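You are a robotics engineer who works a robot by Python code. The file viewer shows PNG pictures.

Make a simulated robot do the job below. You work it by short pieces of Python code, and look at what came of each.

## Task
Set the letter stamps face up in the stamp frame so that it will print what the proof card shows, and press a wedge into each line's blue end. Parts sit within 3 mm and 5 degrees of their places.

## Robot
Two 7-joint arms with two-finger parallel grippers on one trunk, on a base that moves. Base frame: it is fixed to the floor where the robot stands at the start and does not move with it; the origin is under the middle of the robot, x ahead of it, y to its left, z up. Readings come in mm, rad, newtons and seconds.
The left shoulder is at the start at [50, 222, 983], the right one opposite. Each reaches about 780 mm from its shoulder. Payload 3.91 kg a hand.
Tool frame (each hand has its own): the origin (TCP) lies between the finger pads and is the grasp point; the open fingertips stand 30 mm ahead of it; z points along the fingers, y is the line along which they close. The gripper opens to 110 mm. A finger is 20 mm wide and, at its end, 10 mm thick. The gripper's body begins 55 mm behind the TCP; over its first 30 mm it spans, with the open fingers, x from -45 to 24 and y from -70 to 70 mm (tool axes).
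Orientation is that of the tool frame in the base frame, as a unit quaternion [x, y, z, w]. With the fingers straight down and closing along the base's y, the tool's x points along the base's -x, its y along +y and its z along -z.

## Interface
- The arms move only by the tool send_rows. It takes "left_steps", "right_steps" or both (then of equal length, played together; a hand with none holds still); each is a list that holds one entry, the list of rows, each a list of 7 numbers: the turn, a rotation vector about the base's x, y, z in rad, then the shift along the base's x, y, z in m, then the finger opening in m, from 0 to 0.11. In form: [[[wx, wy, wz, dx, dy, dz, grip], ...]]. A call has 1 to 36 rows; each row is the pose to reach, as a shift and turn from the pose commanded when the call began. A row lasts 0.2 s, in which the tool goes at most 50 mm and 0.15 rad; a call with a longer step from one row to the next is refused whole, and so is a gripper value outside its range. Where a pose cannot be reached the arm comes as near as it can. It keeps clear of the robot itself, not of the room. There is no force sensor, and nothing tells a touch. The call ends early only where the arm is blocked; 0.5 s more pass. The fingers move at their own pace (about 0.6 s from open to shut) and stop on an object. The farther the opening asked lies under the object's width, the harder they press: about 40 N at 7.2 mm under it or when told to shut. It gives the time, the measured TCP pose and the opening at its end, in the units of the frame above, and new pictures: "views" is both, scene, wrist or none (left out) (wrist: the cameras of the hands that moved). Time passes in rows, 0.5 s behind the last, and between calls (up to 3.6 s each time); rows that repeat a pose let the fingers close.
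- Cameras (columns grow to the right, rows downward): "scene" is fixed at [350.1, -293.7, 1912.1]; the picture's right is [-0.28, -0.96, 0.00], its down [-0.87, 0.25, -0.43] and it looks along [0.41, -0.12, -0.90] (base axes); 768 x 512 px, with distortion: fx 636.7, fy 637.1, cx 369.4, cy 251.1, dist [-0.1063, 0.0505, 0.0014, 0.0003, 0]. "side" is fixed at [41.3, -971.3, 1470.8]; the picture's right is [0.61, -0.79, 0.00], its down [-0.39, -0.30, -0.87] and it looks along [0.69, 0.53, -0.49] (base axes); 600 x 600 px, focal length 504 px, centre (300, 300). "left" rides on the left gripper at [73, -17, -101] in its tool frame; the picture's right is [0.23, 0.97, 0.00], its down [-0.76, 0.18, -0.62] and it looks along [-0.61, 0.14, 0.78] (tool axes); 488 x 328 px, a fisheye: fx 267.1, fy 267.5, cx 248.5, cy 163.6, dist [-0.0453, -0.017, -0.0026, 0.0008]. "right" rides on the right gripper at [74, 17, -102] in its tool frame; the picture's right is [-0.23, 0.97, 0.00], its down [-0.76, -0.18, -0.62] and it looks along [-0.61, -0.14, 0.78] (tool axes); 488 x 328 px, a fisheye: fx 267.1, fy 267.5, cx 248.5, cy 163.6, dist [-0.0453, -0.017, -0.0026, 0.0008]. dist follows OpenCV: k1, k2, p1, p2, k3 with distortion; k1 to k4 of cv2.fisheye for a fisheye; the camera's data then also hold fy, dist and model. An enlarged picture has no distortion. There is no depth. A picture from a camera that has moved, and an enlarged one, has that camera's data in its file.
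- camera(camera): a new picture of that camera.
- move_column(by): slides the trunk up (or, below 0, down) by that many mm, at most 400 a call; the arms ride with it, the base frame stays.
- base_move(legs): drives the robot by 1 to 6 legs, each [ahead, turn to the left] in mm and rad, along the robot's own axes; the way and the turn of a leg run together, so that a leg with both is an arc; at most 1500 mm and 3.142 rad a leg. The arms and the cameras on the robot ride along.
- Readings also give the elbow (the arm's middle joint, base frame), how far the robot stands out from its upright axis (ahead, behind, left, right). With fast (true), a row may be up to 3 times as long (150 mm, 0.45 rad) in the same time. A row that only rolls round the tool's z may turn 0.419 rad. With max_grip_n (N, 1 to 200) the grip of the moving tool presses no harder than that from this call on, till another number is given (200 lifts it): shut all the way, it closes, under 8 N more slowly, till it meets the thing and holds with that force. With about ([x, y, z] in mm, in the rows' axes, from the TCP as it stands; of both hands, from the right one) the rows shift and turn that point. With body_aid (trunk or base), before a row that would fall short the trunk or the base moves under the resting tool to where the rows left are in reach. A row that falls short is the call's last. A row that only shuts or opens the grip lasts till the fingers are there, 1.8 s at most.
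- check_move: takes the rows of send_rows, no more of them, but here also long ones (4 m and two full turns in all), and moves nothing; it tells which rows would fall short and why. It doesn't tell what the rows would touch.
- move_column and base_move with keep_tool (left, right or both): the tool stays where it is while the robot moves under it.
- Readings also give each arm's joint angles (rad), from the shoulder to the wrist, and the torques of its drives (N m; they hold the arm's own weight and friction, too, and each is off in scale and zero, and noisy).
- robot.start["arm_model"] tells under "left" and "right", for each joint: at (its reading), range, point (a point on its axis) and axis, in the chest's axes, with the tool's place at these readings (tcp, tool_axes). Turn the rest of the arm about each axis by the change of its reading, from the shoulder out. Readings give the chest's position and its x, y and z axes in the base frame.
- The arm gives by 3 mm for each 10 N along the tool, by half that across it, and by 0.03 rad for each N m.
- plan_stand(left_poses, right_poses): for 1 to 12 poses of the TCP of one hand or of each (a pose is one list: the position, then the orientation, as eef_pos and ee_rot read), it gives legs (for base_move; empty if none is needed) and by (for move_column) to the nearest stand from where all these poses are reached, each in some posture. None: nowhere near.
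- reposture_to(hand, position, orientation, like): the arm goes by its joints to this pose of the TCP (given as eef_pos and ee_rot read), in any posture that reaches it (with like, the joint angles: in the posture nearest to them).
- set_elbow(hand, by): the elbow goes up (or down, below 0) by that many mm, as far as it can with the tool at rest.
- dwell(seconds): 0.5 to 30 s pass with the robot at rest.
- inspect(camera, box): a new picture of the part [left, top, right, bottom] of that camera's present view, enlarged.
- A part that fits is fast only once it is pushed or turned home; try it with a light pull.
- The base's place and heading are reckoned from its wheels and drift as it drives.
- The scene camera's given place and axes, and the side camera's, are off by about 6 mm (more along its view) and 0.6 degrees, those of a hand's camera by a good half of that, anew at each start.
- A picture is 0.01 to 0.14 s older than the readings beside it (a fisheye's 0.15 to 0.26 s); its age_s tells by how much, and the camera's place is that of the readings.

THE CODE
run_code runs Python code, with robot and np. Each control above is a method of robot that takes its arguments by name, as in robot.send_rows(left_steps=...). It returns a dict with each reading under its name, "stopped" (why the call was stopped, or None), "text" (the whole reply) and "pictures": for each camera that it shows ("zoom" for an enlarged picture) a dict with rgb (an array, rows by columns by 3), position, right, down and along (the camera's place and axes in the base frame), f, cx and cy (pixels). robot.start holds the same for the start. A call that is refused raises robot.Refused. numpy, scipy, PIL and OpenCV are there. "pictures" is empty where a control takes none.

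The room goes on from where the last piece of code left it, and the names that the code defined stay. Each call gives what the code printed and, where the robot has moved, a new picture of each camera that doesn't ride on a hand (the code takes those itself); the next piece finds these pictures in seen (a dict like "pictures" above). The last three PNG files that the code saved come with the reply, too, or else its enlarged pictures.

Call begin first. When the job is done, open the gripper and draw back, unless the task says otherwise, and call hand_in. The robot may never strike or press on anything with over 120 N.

Request:
begin()

```text
The code runs in /workdir/runs/start0.
time_s: 0.0
left_eef_pos: [462.8, 52.2, 1137.6]
left_ee_rot: [0.0, 1.0, 0.0, -0.001]
left_width: 109.9
left_joint angles: [2.37, 0.021, -1.868, 0.7, -0.836, 2.011, -2.416]
left_joint torques: [11.76, 2.79, 2.53, -3.85, 0.14, -0.04, 0.06]
left_elbow: [263.1, 209.5, 1193.3]
right_eef_pos: [309.7, -346.9, 1120.9]
right_ee_rot: [-0.001, 1.0, -0.001, 0.0]
right_width: 109.9
right_joint angles: [-0.019, 2.265, 0.606, 1.6, -0.778, 1.984, -2.705]
right_joint torques: [7.27, 8.0, 3.87, -2.51, 0.04, -0.04, 0.03]
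right_elbow: [67.2, -444.2, 1179.8]
trunk travel left (down, up): [-225.0, 257.0]
robot x, y, heading: [-3.4, 1.0, -0.001]
stands out: [511.0, 293.0, 293.0, 516.0]
chest position: [0.2, -0.3, 983.0]
chest axes: [[1.0, 0.0, 0.0], [0.0, 1.0, 0.0], [0.0, 0.0, 1.0]]
at 0 s; pictures: scene, side
```

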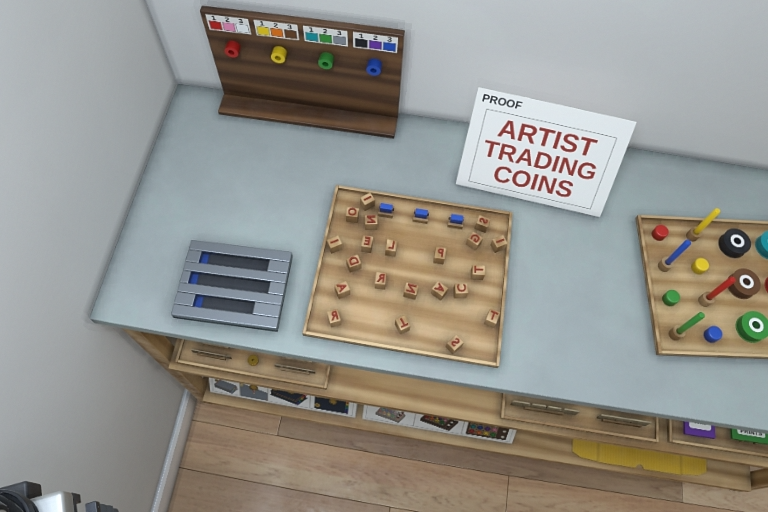

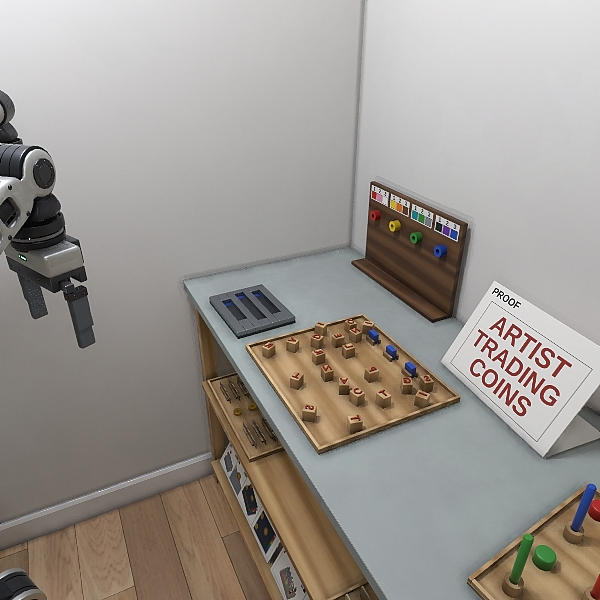

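```python
from PIL import Image
import cv2, json
print(robot.start.keys())
print(robot.start['arm_model'])
r=robot.inspect(camera='scene',box=[295,170,525,380])
Image.fromarray(r['pictures']['zoom']['rgb']).save('a.png')
print({k:v for k,v in r['pictures']['zoom'].items() if k!='rgb'}, r['pictures']['zoom']['rgb'].shape)
r=robot.inspect(camera='scene',box=[160,225,310,345])
Image.fromarray(r['pictures']['zoom']['rgb']).save('b.png')
r=robot.inspect(camera='side',box=[195,270,315,350])
Image.fromarray(r['pictures']['zoom']['rgb']).save('c.png')
print(r['text'])
```

```text
dict_keys(['stopped', 'text', 'time_s', 'left_eef_pos', 'left_ee_rot', 'left_width', 'left_joint angles', 'left_joint torques', 'left_elbow', 'right_eef_pos', 'right_ee_rot', 'right_width', 'right_joint angles', 'right_joint torques', 'right_elbow', 'trunk travel left (down, up)', 'robot x, y, heading', 'stands out', 'chest position', 'chest axes', 'pictures', 'arm_model'])
{'left': {'at': [2.36963, 0.02077, -1.86698, 0.70023, -0.83601, 2.00992, -2.41571], 'range': [[-1.15192, 2.96706], [-0.40143, 2.56563], [-2.56563, 2.56563], [0.03491, 2.51327], [-2.86234, 2.86234], [-2.00713, 2.00713], [-3.00197, 3.00197]], 'point': [[50.0, 157.8, 0.0], [50.0, 222.2, 0.0], [112.3, 224.1, 64.0], [262.0, 209.3, 209.4], [330.0, 168.9, 260.8], [462.6, 51.3, 344.2], [462.6, 51.3, 289.2]], 'axis': [[0.0, -1.0, 0.0], [-0.7165, 0.0, 0.6976], [-0.6974, -0.0208, -0.7164], [0.6811, 0.2918, -0.6716], [-0.677, 0.6003, -0.4258], [0.6635, 0.7482, -0.0003], [-0.0004, 0.0007, 1.0]], 'slides': [False, False, False, False, False, False, False], 'tcp': [462.6, 51.2, 154.2], 'tool_axes': [[-1.0, -0.0004, -0.0004], [-0.0004, 1.0, -0.0007], [0.0004, -0.0007, -1.0]]}, 'right': {'at': [-0.01885, 2.26596, 0.60493, 1.59977, -0.77789, 1.98496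, -2.70613], 'range': [[-1.15192, 2.96706], [-0.40143, 2.56563], [-2.56563, 2.56563], [0.03491, 2.51327], [-2.86234, 2.86234], [-2.00713, 2.00713], [-3.00197, 3.00197]], 'point': [[50.0, -157.8, 0.0], [50.0, -222.2, 0.0], [51.1, -290.8, 57.2], [70.2, -443.5, 199.0], [147.4, -423.1, 249.1], [310.0, -347.4, 327.9], [310.0, -347.4, 272.9]], 'axis': [[0.0, -1.0, 0.0], [-0.9998, 0.0, 0.0188], [0.0121, -0.768, 0.6404], [-0.5566, 0.5269, 0.6423], [0.83, 0.3862, 0.4024], [-0.4219, 0.9067, -0.0001], [0.0, -0.0001, -1.0]], 'slides': [False, False, False, False, False, False, False], 'tcp': [310.0, -347.4, 137.9], 'tool_axes': [[-1.0, 0.0, 0.0], [0.0, 1.0, -0.0001], [0.0, -0.0001, -1.0]]}}
{'position': array([ 350.1, -293.7, 1912.1]), 'right': array([-0.2781, -0.9605,  0.    ]), 'down': array([-0.8673,  0.2511, -0.4298]), 'along': array([ 0.4129, -0.1196, -0.9029]), 'f': 1539.8, 'cx': 284.4, 'cy': 197.7, 'age_s': 0.037} (512, 768, 3)
5.00 times; it has an f, cx and cy of its own
at 0 s; pictures: a.png, b.png, c.png
```

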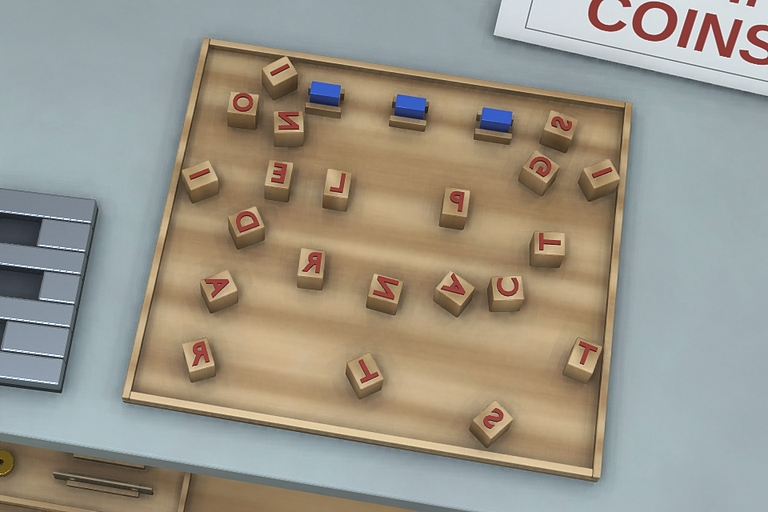

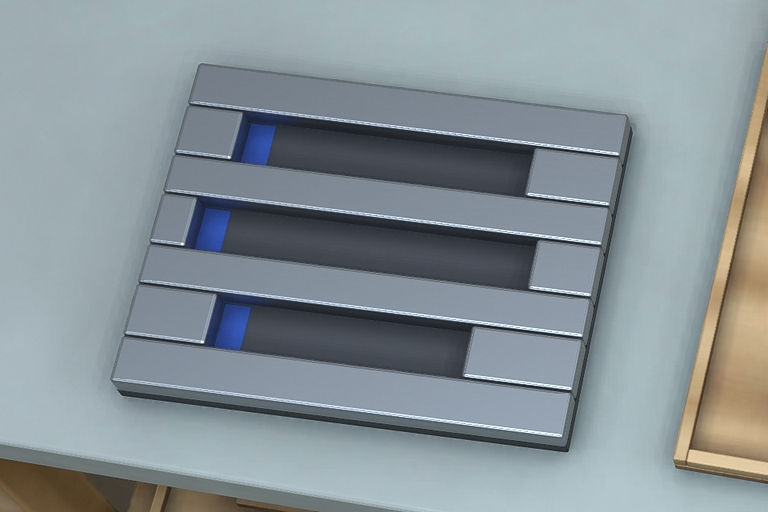

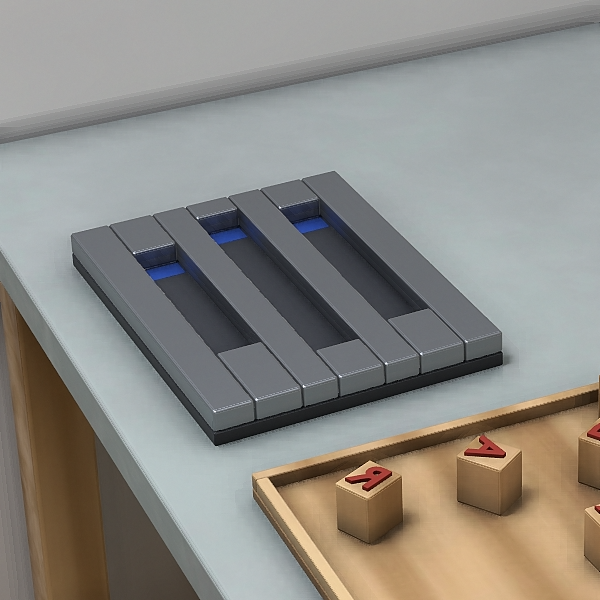

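```python
def save(r,name,key='zoom'):
    Image.fromarray(r['pictures'][key]['rgb']).save(name); return r['pictures'][key]
z1=save(robot.inspect(camera='side',box=[350,310,450,410]),'a.png')
z2=save(robot.inspect(camera='scene',box=[335,180,470,270]),'b.png')
z3=save(robot.inspect(camera='side',box=[240,290,470,470]),'c.png')
print({k:v for k,v in robot.start['pictures']['scene'].items() if k!='rgb'})
print({k:v for k,v in robot.start['pictures']['side'].items() if k!='rgb'})
```

```text
{'position': array([ 350.1, -293.7, 1912.1]), 'right': array([-0.2781, -0.9605,  0.    ]), 'down': array([-0.8673,  0.2511, -0.4298]), 'along': array([ 0.4129, -0.1196, -0.9029]), 'f': 636.7, 'cx': 369.4, 'cy': 251.1, 'fy': 637.1, 'dist': array([-0.1063,  0.0505,  0.0014,  0.0003,  0.    ]), 'model': 'radial', 'age_s': 0.037}
{'position': array([  41.3, -971.3, 1470.8]), 'right': array([ 0.6097, -0.7926,  0.    ]), 'down': array([-0.391 , -0.3007, -0.8699]), 'along': array([ 0.6895,  0.5304, -0.4932]), 'f': 504.2, 'cx': 300.0, 'cy': 300.0, 'age_s': 0.019}
at 0 s; pictures: a.png, b.png, c.png
```

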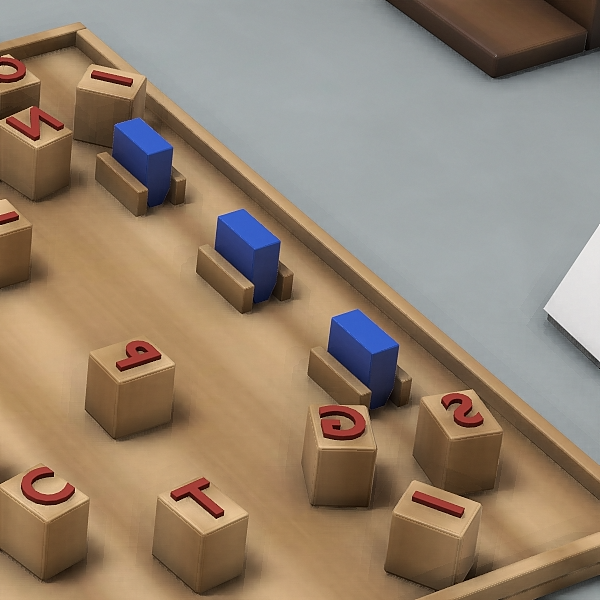

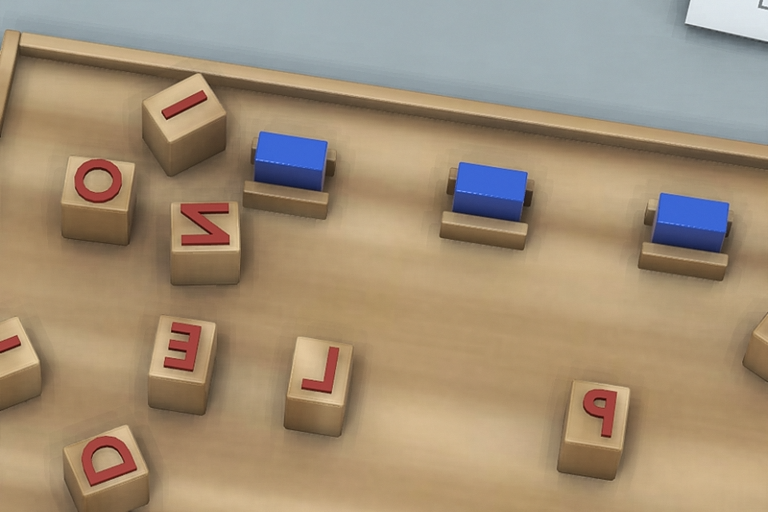

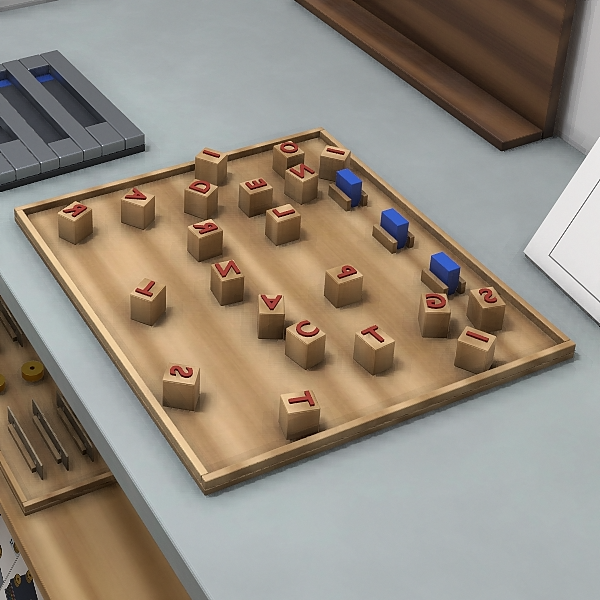

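```python
from scipy.spatial.transform import Rotation as Rot
np.set_printoptions(precision=2,suppress=True,linewidth=150)
def camR(c): return np.array([c['right'],c['down'],c['along']],float).T
def ray(c,uv):
    uv=np.atleast_2d(np.array(uv,float))
    K=np.array([[c['f'],0,c['cx']],[0,c.get('fy',c['f']),c['cy']],[0,0,1.]])
    if 'dist' in c and c.get('model')=='radial':
        n=cv2.undistortPoints(uv.reshape(-1,1,2),K,np.array(c['dist'],float)).reshape(-1,2)
    elif 'dist' in c:
        n=cv2.fisheye.undistortPoints(uv.reshape(-1,1,2),K,np.array(c['dist'],float).reshape(4,1)).reshape(-1,2)
    else:
        n=(uv-[K[0,2],K[1,2]])/[K[0,0],K[1,1]]
    d=np.c_[n,np.ones(len(n))]@camR(c).T
    return d/np.linalg.norm(d,axis=1)[:,None]
def proj(c,P):
    P=np.atleast_2d(np.array(P,float))
    q=(P-c['position'])@camR(c)
    K=np.array([[c['f'],0,c['cx']],[0,c.get('fy',c['f']),c['cy']],[0,0,1.]])
    if 'dist' in c and c.get('model')=='radial':
        return cv2.projectPoints(q.reshape(-1,1,3),np.zeros(3),np.zeros(3),K,np.array(c['dist'],float))[0].reshape(-1,2)
    elif 'dist' in c:
        return cv2.fisheye.projectPoints(q.reshape(-1,1,3),np.zeros(3),np.zeros(3),K,np.array(c['dist'],float).reshape(4,1))[0].reshape(-1,2)
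    return q[:,:2]/q[:,2:]*[K[0,0],K[1,1]]+[K[0,2],K[1,2]]
def onz(c,uv,z):
    d=ray(c,uv); p=np.array(c['position'],float)
    return p+d*((z-p[2])/d[:,2])[:,None]
def tri(obs):
    A=np.zeros((3,3));b=np.zeros(3)
    for c,uv in obs:
        d=ray(c,uv)[0];M=np.eye(3)-np.outer(d,d);A+=M;b+=M@c['position']
    P=np.linalg.solve(A,b)
    err=[np.linalg.norm(np.cross(P-c['position'],ray(c,uv)[0])) for c,uv in obs]
    return P,np.array(err)
cs_f=robot.inspect(camera='scene',box=[160,225,310,345])['pictures']['zoom']
cd_f=robot.inspect(camera='side',box=[195,270,315,350])['pictures']['zoom']
cs_t=robot.inspect(camera='scene',box=[295,170,525,380])['pictures']['zoom']
for n,a,b in [('FL',(199,64),(335,171)),('FR',(628,115),(502,333)),('NR',(563,436),(213,414)),('NL',(111,378),(71,234))]:
    print(n,*tri([(cs_f,a),(cd_f,b)]))
for n,a,b in [('R',(201,353),(76,209)),('S',(493,419),(181,372)),('T',(587,353),(301,399)),('O',(243,103),(288,147)),('I',(602,174),(478,337)),('W1',(326,89),(349,173)),('W3',(497,115),(445,258))]:
    print(n,*tri([(cs_t,a),(z3,b)]))
```

```text
FL [ 978.98 -112.26  803.37] [1.4 1.4]
FR [ 898.07 -296.33  803.57] [1.04 1.04]
NR [ 754.46 -233.73  804.83] [0.17 0.17]
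NL [835.22 -50.44 805.57] [0.19 0.19]
R [ 743.31 -342.75  820.71] [0.55 0.55]
S [ 634.98 -536.52  817.33] [0.6 0.6]
T [ 663.81 -621.49  817.82] [0.69 0.69]
O [ 942.85 -431.09  818.16] [1.64 1.64]
I [ 804.02 -689.56  814.69] [2.72 2.72]
W1 [ 936.41 -499.7   819.45] [2.23 2.23]
W3 [ 875.81 -625.9   817.71] [2.24 2.24]
at 0 s; pictures: 008_zoom.png, 009_zoom.png, 010_zoom.png
```

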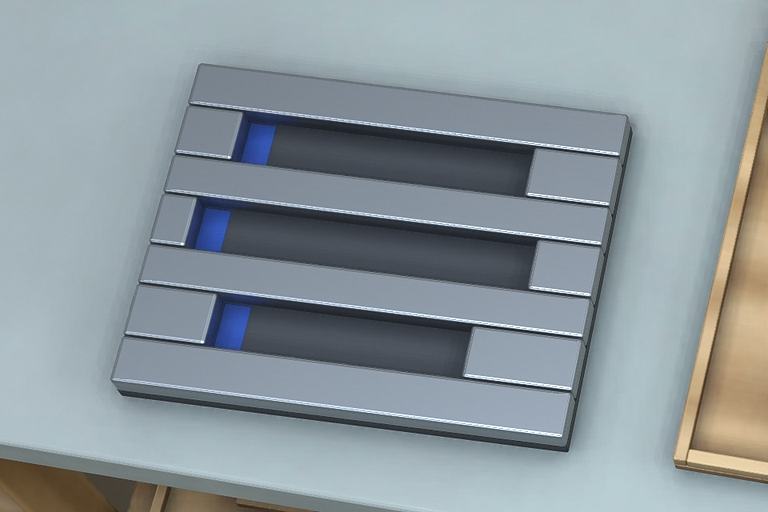

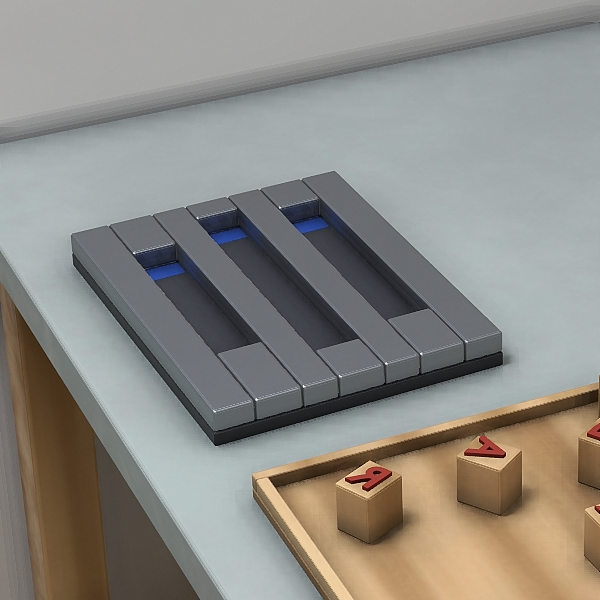

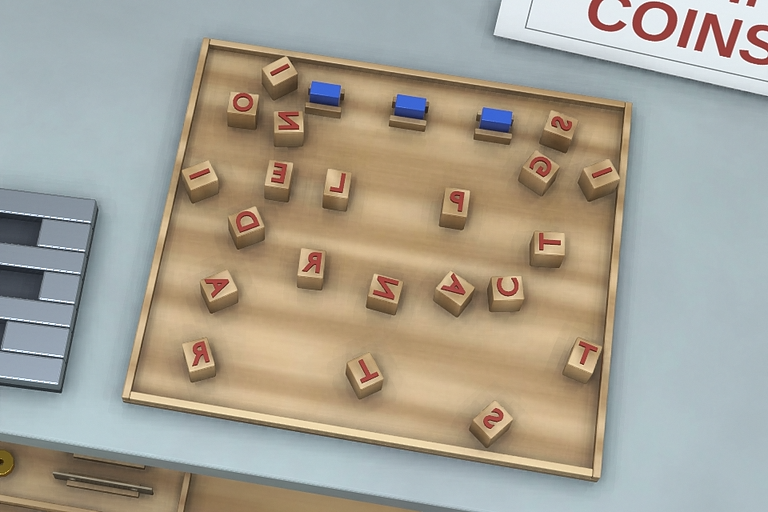

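```python
S0=robot.start['pictures']['scene'];D0=robot.start['pictures']['side']
th=np.radians(-23.7);U=np.array([np.cos(th),np.sin(th),0]);V=np.array([-np.sin(th),np.cos(th),0])
def uv(P):
    P=np.atleast_2d(P);return np.c_[P@U,P@V,P[:,2]]
print('corner',uv(tri([(S0,(92,319)),(D0,(184,281))])[0]))
print('back corner',uv(tri([(S0,(179,85)),(D0,(351,248))])[0]))
print(uv(onz(S0,[(92,319),(400,375),(767,427)],785)))
print('card',uv(tri([(S0,(479,87)),(D0,(494,280))])[0]),uv(tri([(S0,(456,183)),(D0,(441,361))])[0]),uv(tri([(S0,(600,216)),(D0,(544,457))])[0]))
print('rack',uv(tri([(S0,(405,30)),(D0,(470,221))])[0]),uv(tri([(S0,(395,135)),(D0,(432,320))])[0]))
print('floor/wall',uv(onz(S0,[(195,400),(170,505)],0)))
a=save(robot.camera(camera='left'),'a.png','left');b=save(robot.camera(camera='right'),'b.png','right')
print({k:v for k,v in b.items() if k!='rgb'})
save(robot.inspect(camera='side',box=[0,300,420,600]),'c.png');
```

```text
corner [[760.4  444.75 788.77]]
back corner [[1339.95  432.76  775.82]]
[[ 759.88  446.72  785.  ]
 [ 733.13 -144.78  785.  ]
 [ 718.63 -811.37  785.  ]]
card [[1250.7  -230.36  974.61]] [[1149.75 -215.71  787.8 ]] [[1116.09 -516.5   782.9 ]]
rack [[1309.52  -82.03 1045.99]] [[1247.67  -76.54  792.75]]
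floor/wall [[777.35 449.37   0.  ]
 [472.   450.27   0.  ]]
{'position': array([ 237.1, -331.5, 1222.2]), 'right': array([ 0.23,  0.97, -0.  ]), 'down': array([ 0.76, -0.18,  0.62]), 'along': array([ 0.61, -0.14, -0.78]), 'f': 267.1, 'cx': 248.5, 'cy': 163.6, 'fy': 267.5, 'dist': array([-0.05, -0.02, -0.  ,  0.  ]), 'model': 'fisheye', 'age_s': 0.186}
at 0 s; pictures: a.png, b.png, c.png
```

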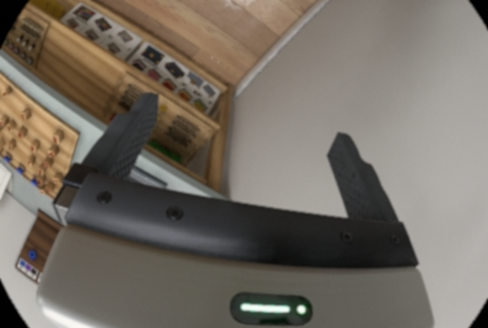

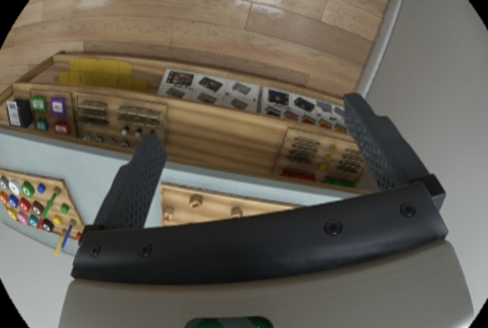

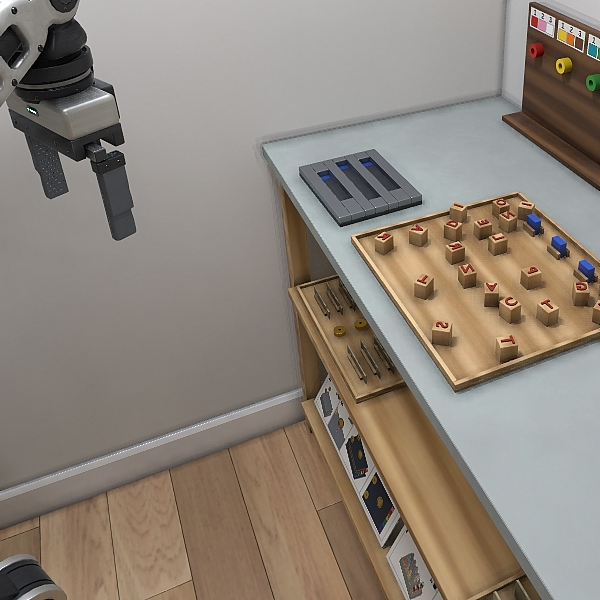

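```python
r=robot.move_column(by=100)
r=robot.base_move(legs=[[0,-1.05]])
print(r['text'])
a=save(robot.camera(camera='left'),'a.png','left');b=save(robot.camera(camera='right'),'b.png','right')
```

```text
time_s: 5.1
left_eef_pos: [281.1, -370.4, 1237.3]
left_ee_rot: [0.494, 0.869, 0.0, 0.0]
left_width: 109.9
left_joint angles: [2.368, 0.021, -1.866, 0.7, -0.838, 2.009, -2.416]
left_joint torques: [11.89, 2.88, 2.56, -3.7, 0.14, -0.08, 0.06]
left_elbow: [313.6, -115.1, 1289.5]
right_eef_pos: [-141.2, -444.3, 1222.0]
right_ee_rot: [0.494, 0.869, 0.0, 0.001]
right_width: 109.9
right_joint angles: [-0.017, 2.265, 0.602, 1.6, -0.778, 1.984, -2.707]
right_joint torques: [6.63, 8.55, 3.82, -2.73, 0.15, -0.05, 0.07]
right_elbow: [-346.2, -286.2, 1280.0]
trunk travel left (down, up): [-325.0, 157.0]
robot x, y, heading: [4.1, -1.2, -1.04]
stands out: [511.0, 293.0, 293.0, 516.0]
chest position: [0.9, 0.1, 1082.8]
chest axes: [[0.5113, -0.8594, 0.0], [0.8594, 0.5113, 0.0001], [-0.0001, 0.0, 1.0]]
at 5 s; pictures: scene, side, a.png, b.png
```

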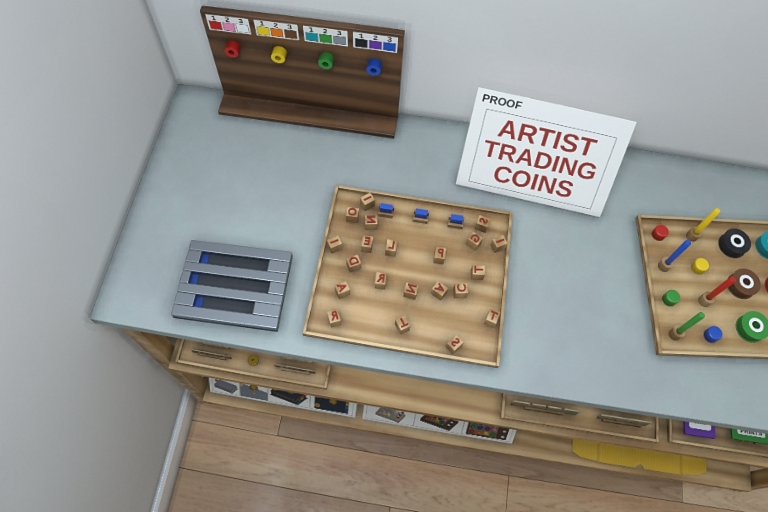

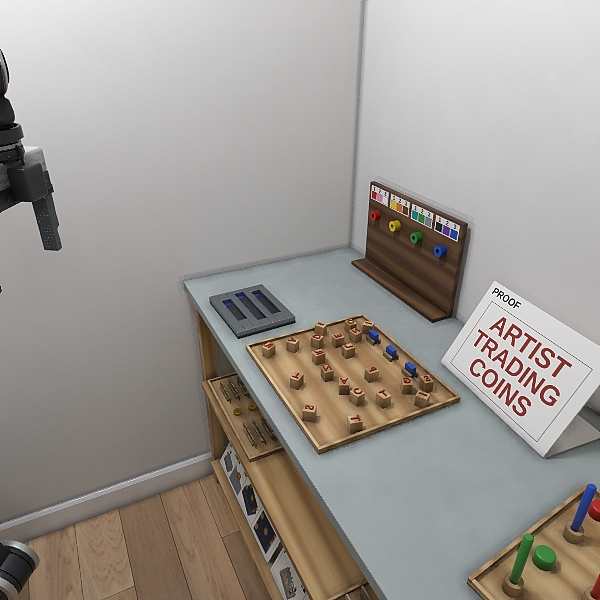

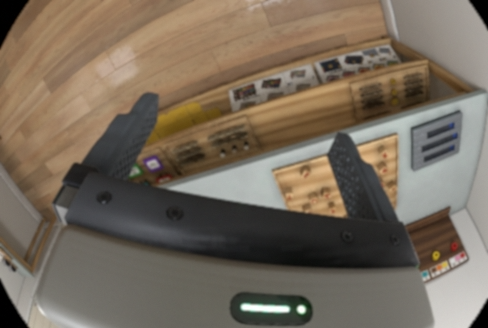

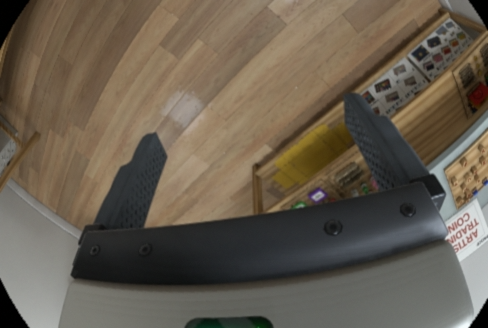

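```python
r=robot.base_move(legs=[[300,0]])
print(r['text'])
```

```text
time_s: 7.4
left_eef_pos: [430.6, -627.6, 1237.0]
left_ee_rot: [0.495, 0.869, 0.0, 0.0]
left_width: 109.9
left_joint angles: [2.368, 0.021, -1.866, 0.7, -0.838, 2.009, -2.416]
left_joint torques: [11.79, 3.06, 2.89, -3.9, 0.06, -0.03, -0.02]
left_elbow: [466.8, -371.2, 1291.2]
right_eef_pos: [11.5, -700.5, 1221.3]
right_ee_rot: [0.495, 0.869, 0.0, 0.001]
right_width: 109.9
right_joint angles: [-0.017, 2.265, 0.602, 1.6, -0.778, 1.984, -2.707]
right_joint torques: [7.26, 7.44, 3.75, -2.57, 0.09, -0.03, 0.05]
right_elbow: [-195.0, -542.6, 1283.7]
trunk travel left (down, up): [-325.0, 157.0]
robot x, y, heading: [151.2, -254.3, -1.029]
stands out: [511.0, 293.0, 293.0, 516.0]
chest position: [151.0, -255.9, 1083.4]
chest axes: [[0.511, -0.8596, -0.0004], [0.8596, 0.511, 0.0], [0.0002, -0.0003, 1.0]]
at 7 s; pictures: scene, side
```

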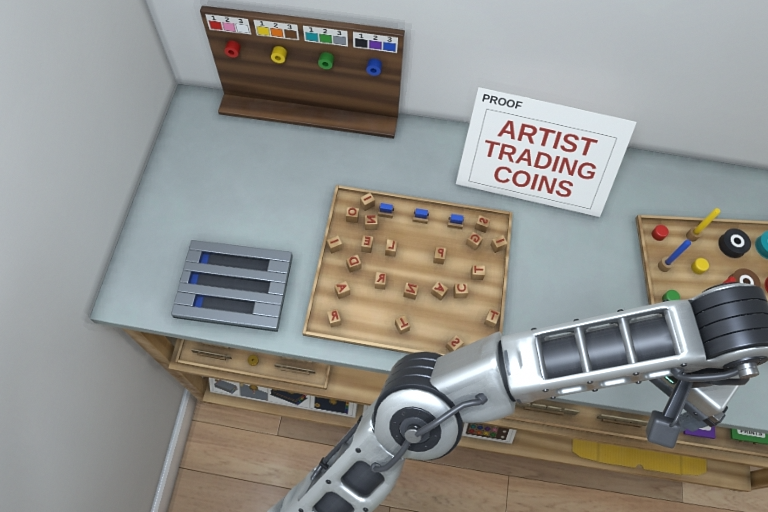

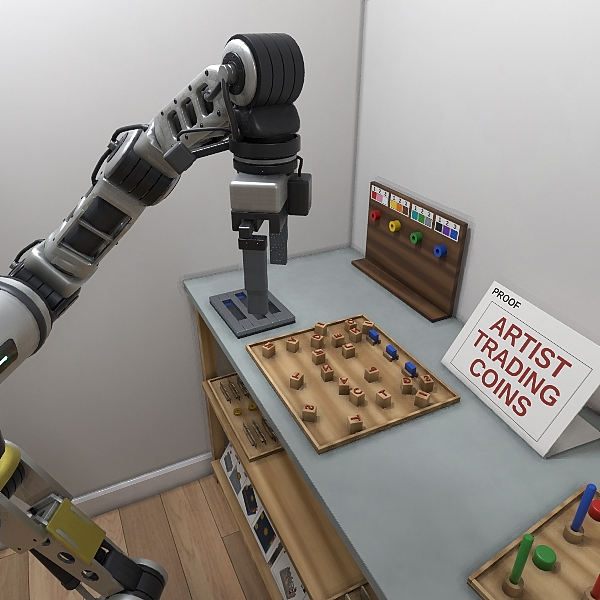

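```python
th=np.radians(-25.6);U=np.array([np.cos(th),np.sin(th),0]);V=np.array([-np.sin(th),np.cos(th),0])
print('wheel',uv(onz(D0,[(165,575)],100)))
print('table',uv(onz(S0,[(92,319),(400,375),(767,427)],785)))
def Rdown(yaw):
    # tool x points along direction yaw (base frame), fingers down
    x=np.array([np.cos(yaw),np.sin(yaw),0]);z=np.array([0,0,-1.]);return np.array([x,np.cross(z,x),z]).T
def pose(p,R): return list(map(float,p))+list(map(float,Rot.from_matrix(R).as_quat()))
pts=[(960,-470,815),(804,-690,815),(860,-690,815),(635,-536,815),(664,-621,815),(930,-140,815),(820,-100,815),(943,-431,900),(743,-343,900)]
print(uv(np.array(pts)))
print(robot.plan_stand(left_poses=[pose(p,Rdown(np.radians(150))) for p in pts])['text'])
```

```text
wheel [[502.63  72.68 100.  ]]
table [[ 744.65  471.67  785.  ]
 [ 737.52 -120.4   785.  ]
 [ 745.14 -787.1   785.  ]]
[[1068.84   -9.06  815.  ]
 [1023.21 -274.87  815.  ]
 [1073.72 -250.67  815.  ]
 [ 804.26 -209.01  815.  ]
 [ 867.14 -273.13  815.  ]
 [ 899.2   275.58  815.  ]
 [ 782.71  264.13  815.  ]
 [1036.66   18.77  900.  ]
 [ 818.27   11.71  900.  ]]
legs: [[0.0, 0.464], [167.7, 0.0], [0.0, -0.726]]
by: 0.0
at 7 s; pictures: scene, side
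```

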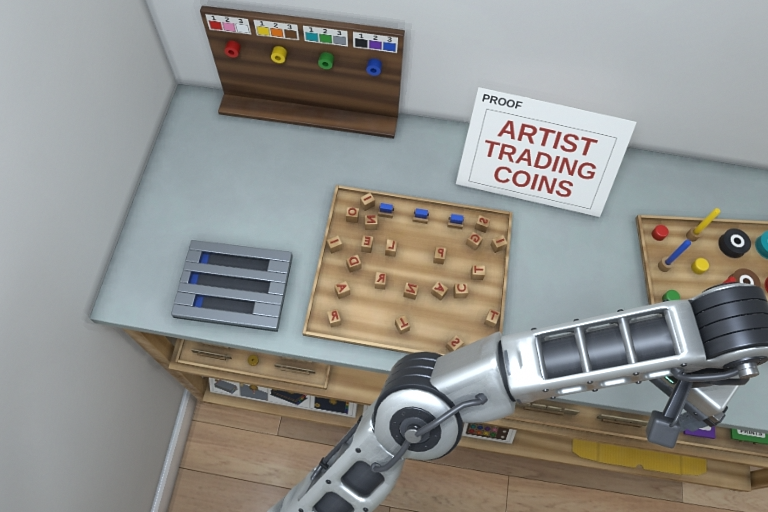

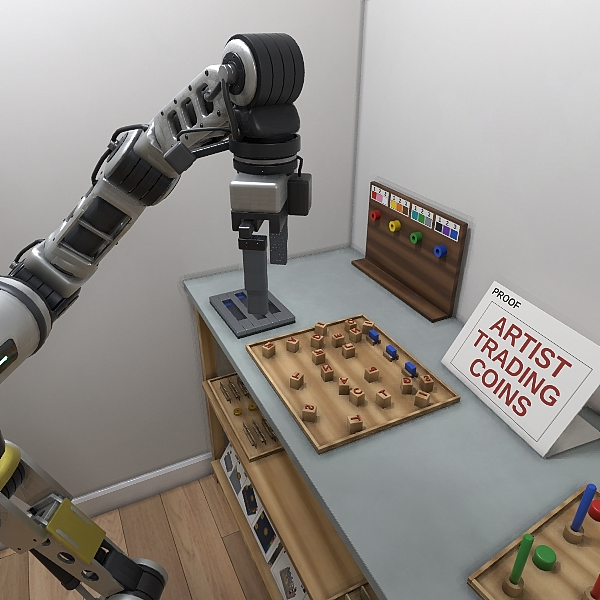

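```python
r=robot.base_move(legs=[[0,0.2],[165,0],[0,-0.2]])
print(r['text'])
```

```text
time_s: 10.7
left_eef_pos: [545.0, -751.5, 1236.6]
left_ee_rot: [0.493, 0.87, 0.0, 0.0]
left_width: 109.9
left_joint angles: [2.368, 0.021, -1.864, 0.702, -0.838, 2.011, -2.414]
left_joint torques: [12.07, 2.22, 3.13, -3.83, 0.18, -0.03, 0.09]
left_elbow: [578.0, -498.0, 1292.4]
right_eef_pos: [124.1, -822.9, 1220.8]
right_ee_rot: [0.492, 0.87, 0.0, -0.001]
right_width: 109.9
right_joint angles: [-0.019, 2.265, 0.604, 1.599, -0.778, 1.984, -2.707]
right_joint torques: [6.98, 8.07, 3.77, -2.56, 0.06, -0.01, 0.04]
right_elbow: [-81.1, -668.4, 1279.1]
trunk travel left (down, up): [-325.0, 157.0]
robot x, y, heading: [263.3, -382.3, -1.03]
stands out: [511.0, 293.0, 293.0, 516.0]
chest position: [263.2, -380.3, 1083.1]
chest axes: [[0.5143, -0.8576, 0.0001], [0.8576, 0.5143, 0.0002], [-0.0003, 0.0, 1.0]]
at 11 s; pictures: scene, side
```

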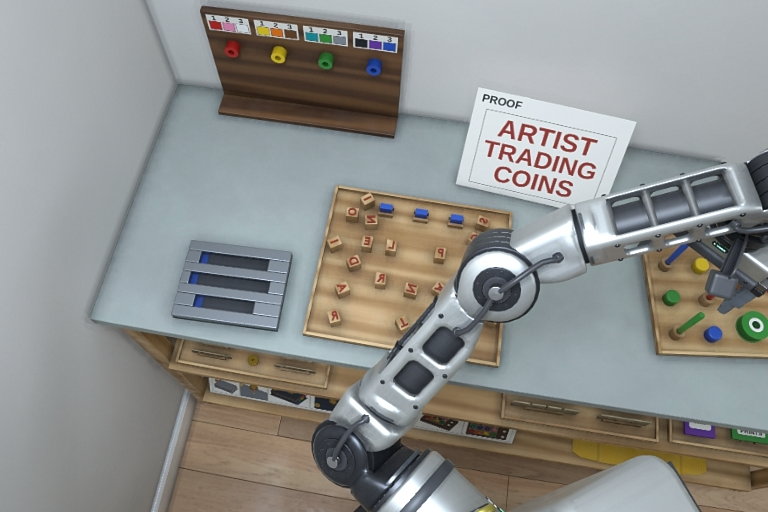

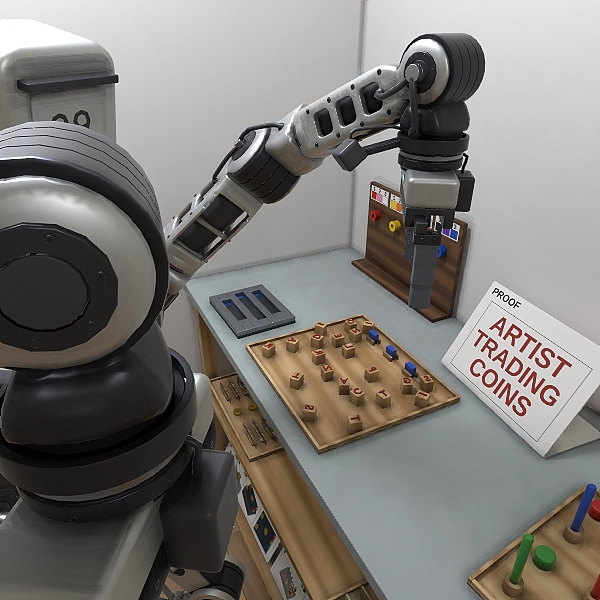

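```python
r=robot.send_rows(right_steps=[[[0,0,0,0,0,-0.04*(i+1),0.11] for i in range(5)]])
last=r
def Rq(q): return Rot.from_quat(q).as_matrix()
def yaw_of(R): return np.arctan2(R[1,0],R[0,0])
class St: pass
st=St(); st.p=np.array(r['left_eef_pos'],float); st.R=Rq(r['left_ee_rot']); st.yaw=yaw_of(st.R); st.g=0.11
LOG=[]
def rows_to(wps,step=40,rstep=0.13):
    # wps: list of (p,yaw,grip[,step]) ; tool straight down
    rows=[];p0=st.p.copy();y0=st.yaw
    for w in wps:
        p,y,g=np.array(w[0],float),w[1],w[2]; s=w[3] if len(w)>3 else step
        d=np.linalg.norm(p-p0)
        n=max(1,int(np.ceil(d/s)),int(np.ceil(abs(y-y0)/(rstep if d>1e-6 else 0.3))))
        for i in range(1,n+1):
            rows.append((p0+(p-p0)*i/n,y0+(y-y0)*i/n,g))
        p0,y0=p,y
    return rows
def enc(rows):
    return [list(map(float,Rot.from_matrix(Rdown(y)@st.R.T).as_rotvec()))+list(map(float,(p-st.p)/1000))+[float(g)] for p,y,g in rows]
def run(wps,step=40,verbose=True,**kw):
    global last
    rows=rows_to(wps,step)
    while rows:
        ch,rows=rows[:36],rows[36:]
        r=robot.send_rows(left_steps=[enc(ch)],**kw); last=r
        st.p,st.yaw,st.g=ch[-1][0].copy(),ch[-1][1],ch[-1][2]; st.R=Rdown(st.yaw)
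        e=np.array(r['left_eef_pos'])-st.p; er=Rot.from_matrix(Rq(r['left_ee_rot'])@st.R.T).as_rotvec()
        LOG.append((st.p.copy(),st.yaw,e,er,r['left_joint angles'],r['left_joint torques']))
        if r['stopped']:
            print('STOPPED',r['text']); raise RuntimeError('stopped')
    if verbose: print('cmd',st.p,'yaw %.1f'%np.degrees(st.yaw),'err',e,'rot(deg)',np.degrees(er),'w',r['left_width'],'q',r['left_joint angles'])
    return r
def check(wps):
    rows=[(np.array(w[0],float),w[1],w[2]) for w in wps]
    return robot.check_move(left_steps=[enc(rows)])['text']
rad=np.radians
print(np.degrees(st.yaw),r['right_eef_pos'])
print(check([((700,-560,1100),rad(180),0.11),((840,-250,1000),rad(246),0.11)]))
```

```text
120.92248463533777 [125.0, -826.7, 1019.8]
left hand would fall short: row 2 (row 2: joint 1, 6 at its end (1 is at the shoulder); short by 209.0 mm and 0.681 rad; another posture of the arm reaches the last pose; with body_aid the robot looks for a place from which the rows are in reach)
at 12 s; pictures: scene, side
```

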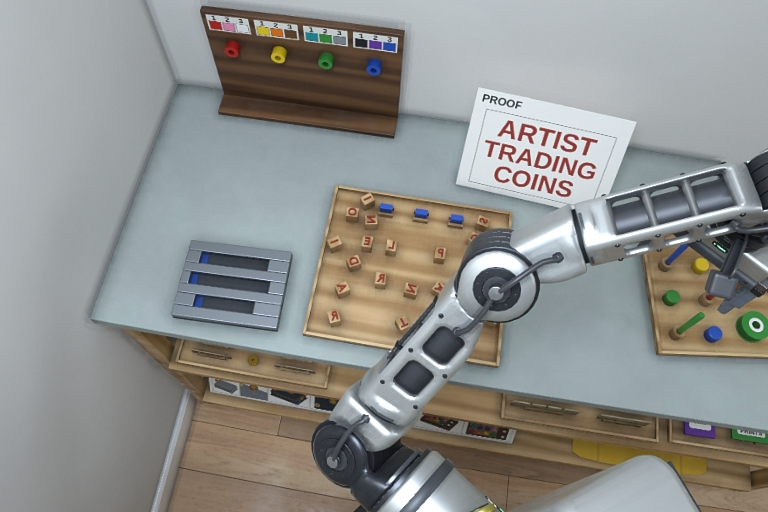

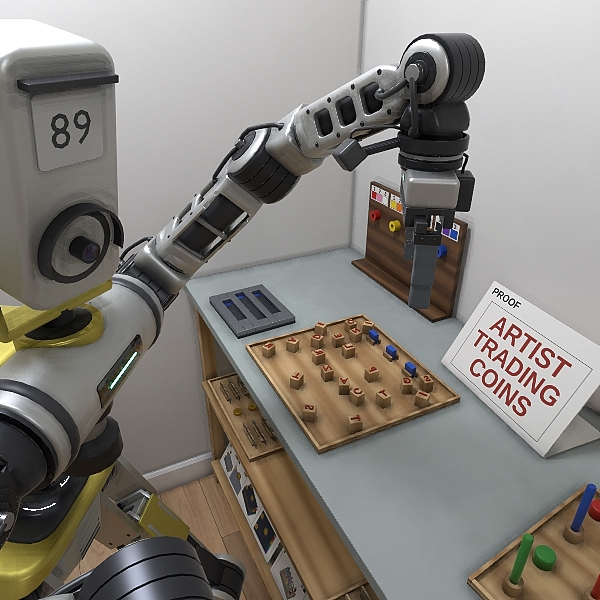

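```python
from scipy.optimize import least_squares
AM=robot.start['arm_model']['left']
A_at=np.array(AM['at']);A_pt=np.array(AM['point']);A_ax=np.array(AM['axis']);A_ax/=np.linalg.norm(A_ax,axis=1)[:,None];A_rg=np.array(AM['range'])
chestP=np.array(last['chest position']);chestR=np.array(last['chest axes']).T
def fk(q,chest=None):
    cP,cR=chest if chest else (chestP,chestR)
    R=np.eye(3);t=np.zeros(3);pts=[]
    for i in range(7):
        pts.append(R@A_pt[i]+t)
        Ri=cv2.Rodrigues(A_ax[i]*(q[i]-A_at[i]))[0]
        t=t+R@(A_pt[i]-Ri@A_pt[i]);R=R@Ri
    p=R@np.array(AM['tcp'])+t;Rt=R@np.array(AM['tool_axes']).T
    return cP+cR@p,cR@Rt,cP+np.array(pts)@cR.T
print(fk(last['left_joint angles'])[:2],last['left_eef_pos'])
def ik(p,R,q0,chest=None,w=0.0):
    def f(q):
        a,b,_=fk(q,chest);return np.r_[(a-p)/100,cv2.Rodrigues(b@R.T)[0].ravel(),1e-3*(q-q0)]
    s=least_squares(f,np.clip(q0,A_rg[:,0]+1e-3,A_rg[:,1]-1e-3),bounds=(A_rg[:,0],A_rg[:,1]),max_nfev=60)
    return s.x,np.linalg.norm(s.fun[:6])
rng=np.random.default_rng(0)
for p in [(867,-173,830),(664,-621,830),(850,-500,830)]:
    print(p);sols=[]
    for k in range(40):
        q,e=ik(np.array(p,float),Rdown(rad(246)),rng.uniform(A_rg[:,0],A_rg[:,1]))
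        if e<2e-3: sols.append(q)
    for q in sorted(sols,key=lambda q:q[0]): print('  ',q,'elbow',fk(q)[2][3])
```

```text
(array([ 544.76, -750.61, 1236.88]), array([[-0.51,  0.86, -0.  ],
       [ 0.86,  0.51,  0.  ],
       [ 0.  ,  0.  , -1.  ]])) [545.2, -751.5, 1236.7]
(867, -173, 830)
   [-1.11  0.87  1.26  1.71 -1.85  1.66 -1.49] elbow [605.69 -52.09 998.62]
   [-1.1   0.87  1.26  1.71 -1.86  1.67 -1.49] elbow [605.61 -52.52 997.22]
   [-1.09  0.87  1.26  1.71 -1.87  1.68 -1.49] elbow [605.48 -53.31 994.69]
   [-1.02  0.85  1.25  1.71 -1.91  1.72 -1.51] elbow [605.03 -57.3  983.36]
   [-0.88  0.82  1.24  1.71  1.14 -1.82  1.59] elbow [604.89 -69.09 957.5 ]
   [-0.67  0.77  1.23  1.71  0.98 -1.96  1.51] elbow [607.42 -92.68 922.21]
   [-0.61  0.75  1.23  1.71 -2.21  2.   -1.66] elbow [ 608.94 -101.57  912.04]
   [-0.6   0.75  1.23  1.71  0.92 -2.    1.48] elbow [ 609.05 -102.58  910.91]
   [-0.6   0.75  1.23  1.71 -2.23  2.   -1.67] elbow [ 609.24 -103.31  910.19]
   [-0.4   2.31 -1.24  1.71 -2.86 -0.56  0.6 ] elbow [ 719.32 -257.68 1253.24]
   [-0.26  2.28 -1.25  1.71  0.04  0.55 -2.36] elbow [ 710.8  -232.28 1255.47]
   [ 0.58  2.16 -1.46  1.71  2.12 -0.81  1.54] elbow [ 659.61 -107.65 1210.05]
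   [ 0.9   2.15 -1.56  1.71 -1.24  0.98 -1.51] elbow [ 643.12  -76.84 1174.9 ]
   [ 1.48  0.53  1.75  1.71 -1.47 -1.45 -0.06] elbow [ 749.23 -433.98 1057.3 ]
   [ 1.71  2.21 -1.81  1.71  1.47 -1.45  1.69] elbow [ 611.75  -42.81 1056.1 ]
   [ 1.72  2.21 -1.82  1.71 -1.68  1.46 -1.45] elbow [ 611.47  -42.92 1053.79]
   [ 1.85  2.23 -1.84  1.71  1.4  -1.54  1.68] elbow [ 608.52  -44.76 1032.11]
   [ 1.95  0.62  1.86  1.71 -1.85 -1.03 -0.03] elbow [ 753.36 -396.64 1163.  ]
   [ 2.41  0.74  1.91  1.71  0.8   0.7  -2.92] elbow [ 738.03 -320.83 1231.8 ]
   [ 2.41  0.75  1.91  1.71  0.79  0.69 -2.91] elbow [ 737.73 -319.71 1232.4 ]
   [ 2.43  0.75  1.91  1.71  0.77  0.69 -2.9 ] elbow [ 737.04 -317.13 1233.74]
   [ 2.53  2.39 -1.91  1.71  0.93 -1.99  1.48] elbow [ 608.73 -100.77  912.87]
   [ 2.54  2.39 -1.91  1.71  0.92 -2.    1.48] elbow [ 609.15 -103.18  910.28]
   [ 2.68  0.81  1.91  1.71  0.38  0.58 -2.62] elbow [ 722.8  -268.45 1251.19]
   [ 2.76  0.83  1.9   1.71  0.25  0.56 -2.52] elbow [ 718.19 -254.11 1253.73]
   [ 2.97  0.88  1.87  1.71 -0.12  0.55 -2.24] elbow [ 705.11 -216.21 1255.12]
(664, -621, 830)
   [-1.    2.51  0.58  1.92 -1.27  0.87 -0.01] elbow [ 734.4  -408.41 1202.28]
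   [ 0.69  0.67 -0.63  1.92  1.   -2.01  2.98] elbow [ 715.98 -359.71  908.4 ]
   [ 0.7   0.68 -0.65  1.92  1.01 -2.    2.99] elbow [ 717.95 -359.06  910.89]
   [ 0.72  0.7  -0.67  1.92  1.03 -1.98  3.  ] elbow [ 721.49 -357.91  915.57]
   [ 0.72  0.7  -0.67  1.92  1.03 -1.98  3.  ] elbow [ 721.5  -357.91  915.57]
   [ 0.72  0.7  -0.67  1.92  1.03 -1.98  3.  ] elbow [ 721.5  -357.91  915.57]
   [ 0.8   0.77 -0.79  1.92 -2.03  1.9  -0.09] elbow [ 735.28 -354.02  936.2 ]
   [ 0.99  0.87 -1.06  1.92 -1.9   1.74 -0.02] elbow [ 755.96 -350.41  978.68]
   [ 1.1   0.9  -1.19  1.92 -1.84  1.66 -0.  ] elbow [ 762.62 -350.46  998.38]
   [ 1.15  0.91 -1.26  1.92 -1.82  1.63  0.01] elbow [ 765.29 -350.85 1008.07]
   [ 1.23  0.92 -1.36  1.92 -1.78  1.58  0.02] elbow [ 768.44 -351.8  1021.97]
   [ 1.3   0.93 -1.45  1.92 -1.76  1.54  0.03] elbow [ 770.46 -352.92 1033.38]
   [ 1.51  0.93 -1.71  1.92 -1.67  1.41  0.05] elbow [ 773.5  -358.41 1069.39]
   [ 1.54  0.93 -1.75  1.92 -1.66  1.39  0.05] elbow [ 773.52 -359.23 1073.51]
   [ 1.58  0.92 -1.8   1.92 -1.64  1.36  0.05] elbow [ 773.41 -360.77 1080.75]
   [ 1.73  0.89 -1.99  1.92 -1.58  1.26  0.05] elbow [ 771.17 -367.44 1107.2 ]
   [ 1.96  0.79 -2.29  1.92 -1.45  1.08  0.04] elbow [ 759.42 -383.96 1154.48]
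   [ 2.13  0.65 -2.54  1.92 -1.29  0.89 -0.  ] elbow [ 737.6  -405.57 1197.63]
(850, -500, 830)
   [-0.75  2.09  0.2   1.68 -1.19  0.95 -0.73] elbow [ 759.88 -277.57 1180.56]
   [-0.73  2.44 -0.14  1.68 -0.66  0.66 -1.03] elbow [ 731.64 -351.01 1237.17]
   [-0.72  2.31 -0.03  1.68 -0.9   0.76 -0.88] elbow [ 744.5  -320.41 1219.97]
   [-0.72  2.27 -0.    1.68  2.19 -0.79  2.3 ] elbow [ 747.4  -312.92 1214.64]
   [ 0.36  0.87  0.    1.68  0.9  -2.    2.27] elbow [ 719.52 -266.54  910.96]
   [ 0.36  0.86  0.01  1.68  0.9  -2.01  2.27] elbow [ 718.89 -267.39  909.88]
   [ 0.36  0.86  0.01  1.68  0.9  -2.01  2.27] elbow [ 718.73 -267.62  909.6 ]
   [ 0.36  0.87 -0.    1.68 -2.23  2.   -0.87] elbow [ 719.83 -266.22  911.47]
   [ 0.41  1.08 -0.23  1.68 -2.01  1.82 -0.75] elbow [ 741.29 -239.88  957.57]
   [ 0.45  1.14 -0.33  1.68  1.2  -1.76  2.42] elbow [ 746.97 -234.14  973.88]
   [ 0.55  1.23 -0.51  1.68 -1.86  1.66 -0.69] elbow [ 754.24 -228.42  998.8 ]
   [ 0.56  1.24 -0.53  1.68  1.3  -1.65  2.45] elbow [ 754.94 -227.87 1001.65]
   [ 0.63  1.27 -0.64  1.68  1.33 -1.61  2.46] elbow [ 757.48 -226.49 1012.37]
   [ 0.66  1.28 -0.67  1.68  1.34 -1.6   2.47] elbow [ 758.2  -226.18 1015.62]
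   [ 0.74  1.3  -0.78  1.68 -1.77  1.57 -0.67] elbow [ 760.08 -225.64 1024.7 ]
   [ 0.8   1.32 -0.85  1.68 -1.75  1.55 -0.66] elbow [ 761.09 -225.46 1030.04]
   [ 0.91 -0.13  1.    1.68 -0.9  -2.01  0.99] elbow [ 584.6  -527.57  909.59]
   [ 0.91 -0.13  1.    1.68 -0.9  -2.    0.99] elbow [ 584.4  -528.17  910.23]
   [ 0.91 -0.13  1.    1.68 -0.9  -2.    0.99] elbow [ 584.33 -528.37  910.44]
   [ 0.93 -0.15  1.03  1.68  2.21  1.98 -2.17] elbow [ 583.   -532.62  915.16]
   [ 1.   -0.18  1.1   1.68 -1.01 -1.93  0.93] elbow [ 579.32 -544.47  929.77]
   [ 1.04 -0.2   1.16  1.68  2.08  1.88 -2.24] elbow [ 577.28 -552.26  941.04]
   [ 1.16 -0.24  1.29  1.68 -1.18 -1.77  0.84] elbow [ 573.87 -568.49  970.51]
   [ 1.3  -0.27  1.46  1.68  1.83  1.64 -2.34] elbow [ 573.38 -581.43 1006.36]
   [ 1.34 -0.27  1.51  1.68  1.79  1.59 -2.35] elbow [ 573.94 -584.43 1018.74]
   [ 1.36  1.37 -1.53  1.68 -1.63  1.41 -0.65] elbow [ 766.28 -227.74 1067.32]
   [ 1.49  1.37 -1.68  1.68 -1.61  1.38 -0.65] elbow [ 766.89 -228.86 1074.32]
   [ 1.56  1.37 -1.77  1.68 -1.59  1.37 -0.65] elbow [ 767.22 -229.68 1078.73]
   [ 1.57 -0.26  1.77  1.68  1.6   1.37 -2.38] elbow [ 581.67 -589.13 1078.28]
   [ 1.85  1.34 -2.11  1.68  1.61 -1.3   2.5 ] elbow [ 768.06 -233.81 1096.49]
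   [ 2.05  0.01  2.36  1.68 -2.13 -0.83  0.92] elbow [ 632.45 -533.17 1206.98]
   [ 2.13  0.09  2.47  1.68 -2.31 -0.73  1.03] elbow [ 647.56 -510.08 1225.68]
at 12 s; pictures: none, as the robot has not moved
```

```python
run([((760,-520,1060),rad(200),0.11)])
q,e=ik(np.array([830,-450,1000.]),Rdown(rad(246)),np.array([1.2,1.5,-1.4,1.8,-1.6,1.7,-0.7]));print(q,e,fk(q)[2][3])
print(check([((830,-450,950),rad(246),0.11),((850,-300,900),rad(246),0.11),((867,-173,900),rad(246),0.11)]))
```

```text
cmd [ 760. -520. 1060.] yaw 200.0 err [ 2.   1.2 -0.9] rot(deg) [0.23 0.04 0.04] w 109.9 q [2.58, 1.171, -2.234, 1.822, -1.161, 1.77, -1.194]
[ 1.38  1.5  -1.01  1.81 -1.49  1.93 -0.63] 1.7234387577578016e-07 [ 753.88 -191.51 1086.23]
every row is in reach
at 15 s; pictures: scene, side
```

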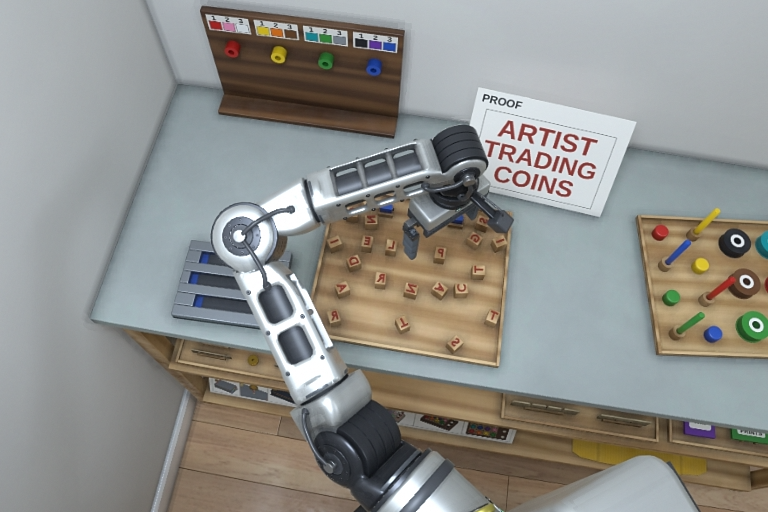

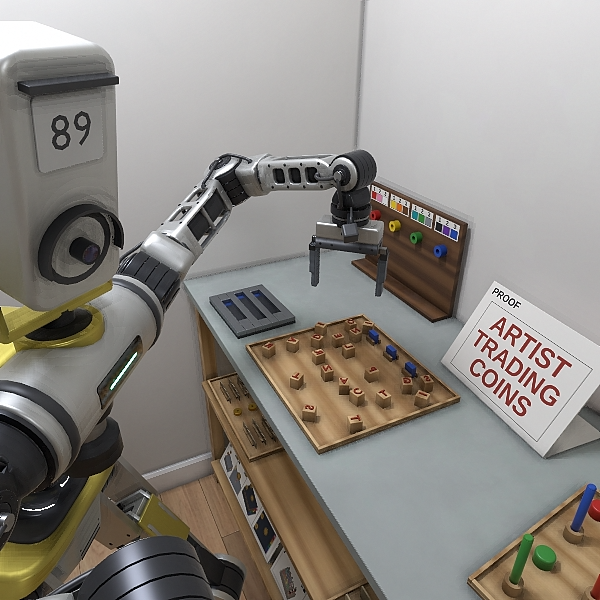

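```python
run([((830,-450,950),rad(246),0.11)])
print(last['left_elbow'])
ct=save(robot.camera(camera='left'),'a.png','left')
run([((850,-300,900),rad(246),0.11),((867,-173,900),rad(246),0.11)])
print(last['left_elbow'])
cf=save(robot.camera(camera='left'),'b.png','left')
cz=save(robot.inspect(camera='left',box=[130,0,370,200]),'c.png')
print({k:v for k,v in cz.items() if k!='rgb'},cz['rgb'].shape)
print({k:v for k,v in cf.items() if k!='rgb'})
```

```text
cmd [ 830. -450.  950.] yaw 246.0 err [ 1.7 -0.1 -1.5] rot(deg) [-0.22  0.13  0.33] w 109.9 q [2.449, 1.545, -2.267, 1.859, -1.497, 1.735, -0.642]
[744.7, -177.1, 1091.5]
cmd [ 867. -173.  900.] yaw 246.0 err [ 1.1 -0.3 -0.3] rot(deg) [-0.28  0.23 -0.08] w 109.9 q [1.765, 2.213, -1.609, 1.724, -1.663, 1.703, -1.452]
[614.4, -44.3, 1057.4]
{'position': array([ 853.1, -248.5, 1004.1]), 'right': array([-0.98,  0.19,  0.  ]), 'down': array([0.15, 0.77, 0.62]), 'along': array([ 0.12,  0.61, -0.79]), 'f': 411.2, 'cx': 240.0, 'cy': 379.7, 'age_s': 0.23} (488, 488, 3)
{'position': array([ 853.1, -248.5, 1004.1]), 'right': array([-0.98,  0.19,  0.  ]), 'down': array([0.15, 0.77, 0.62]), 'along': array([ 0.12,  0.61, -0.79]), 'f': 267.1, 'cx': 248.5, 'cy': 163.6, 'fy': 267.5, 'dist': array([-0.05, -0.02, -0.  ,  0.  ]), 'model': 'fisheye', 'age_s': 0.23}
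at 19 s; pictures: scene, side, a.png, b.png, c.png
```

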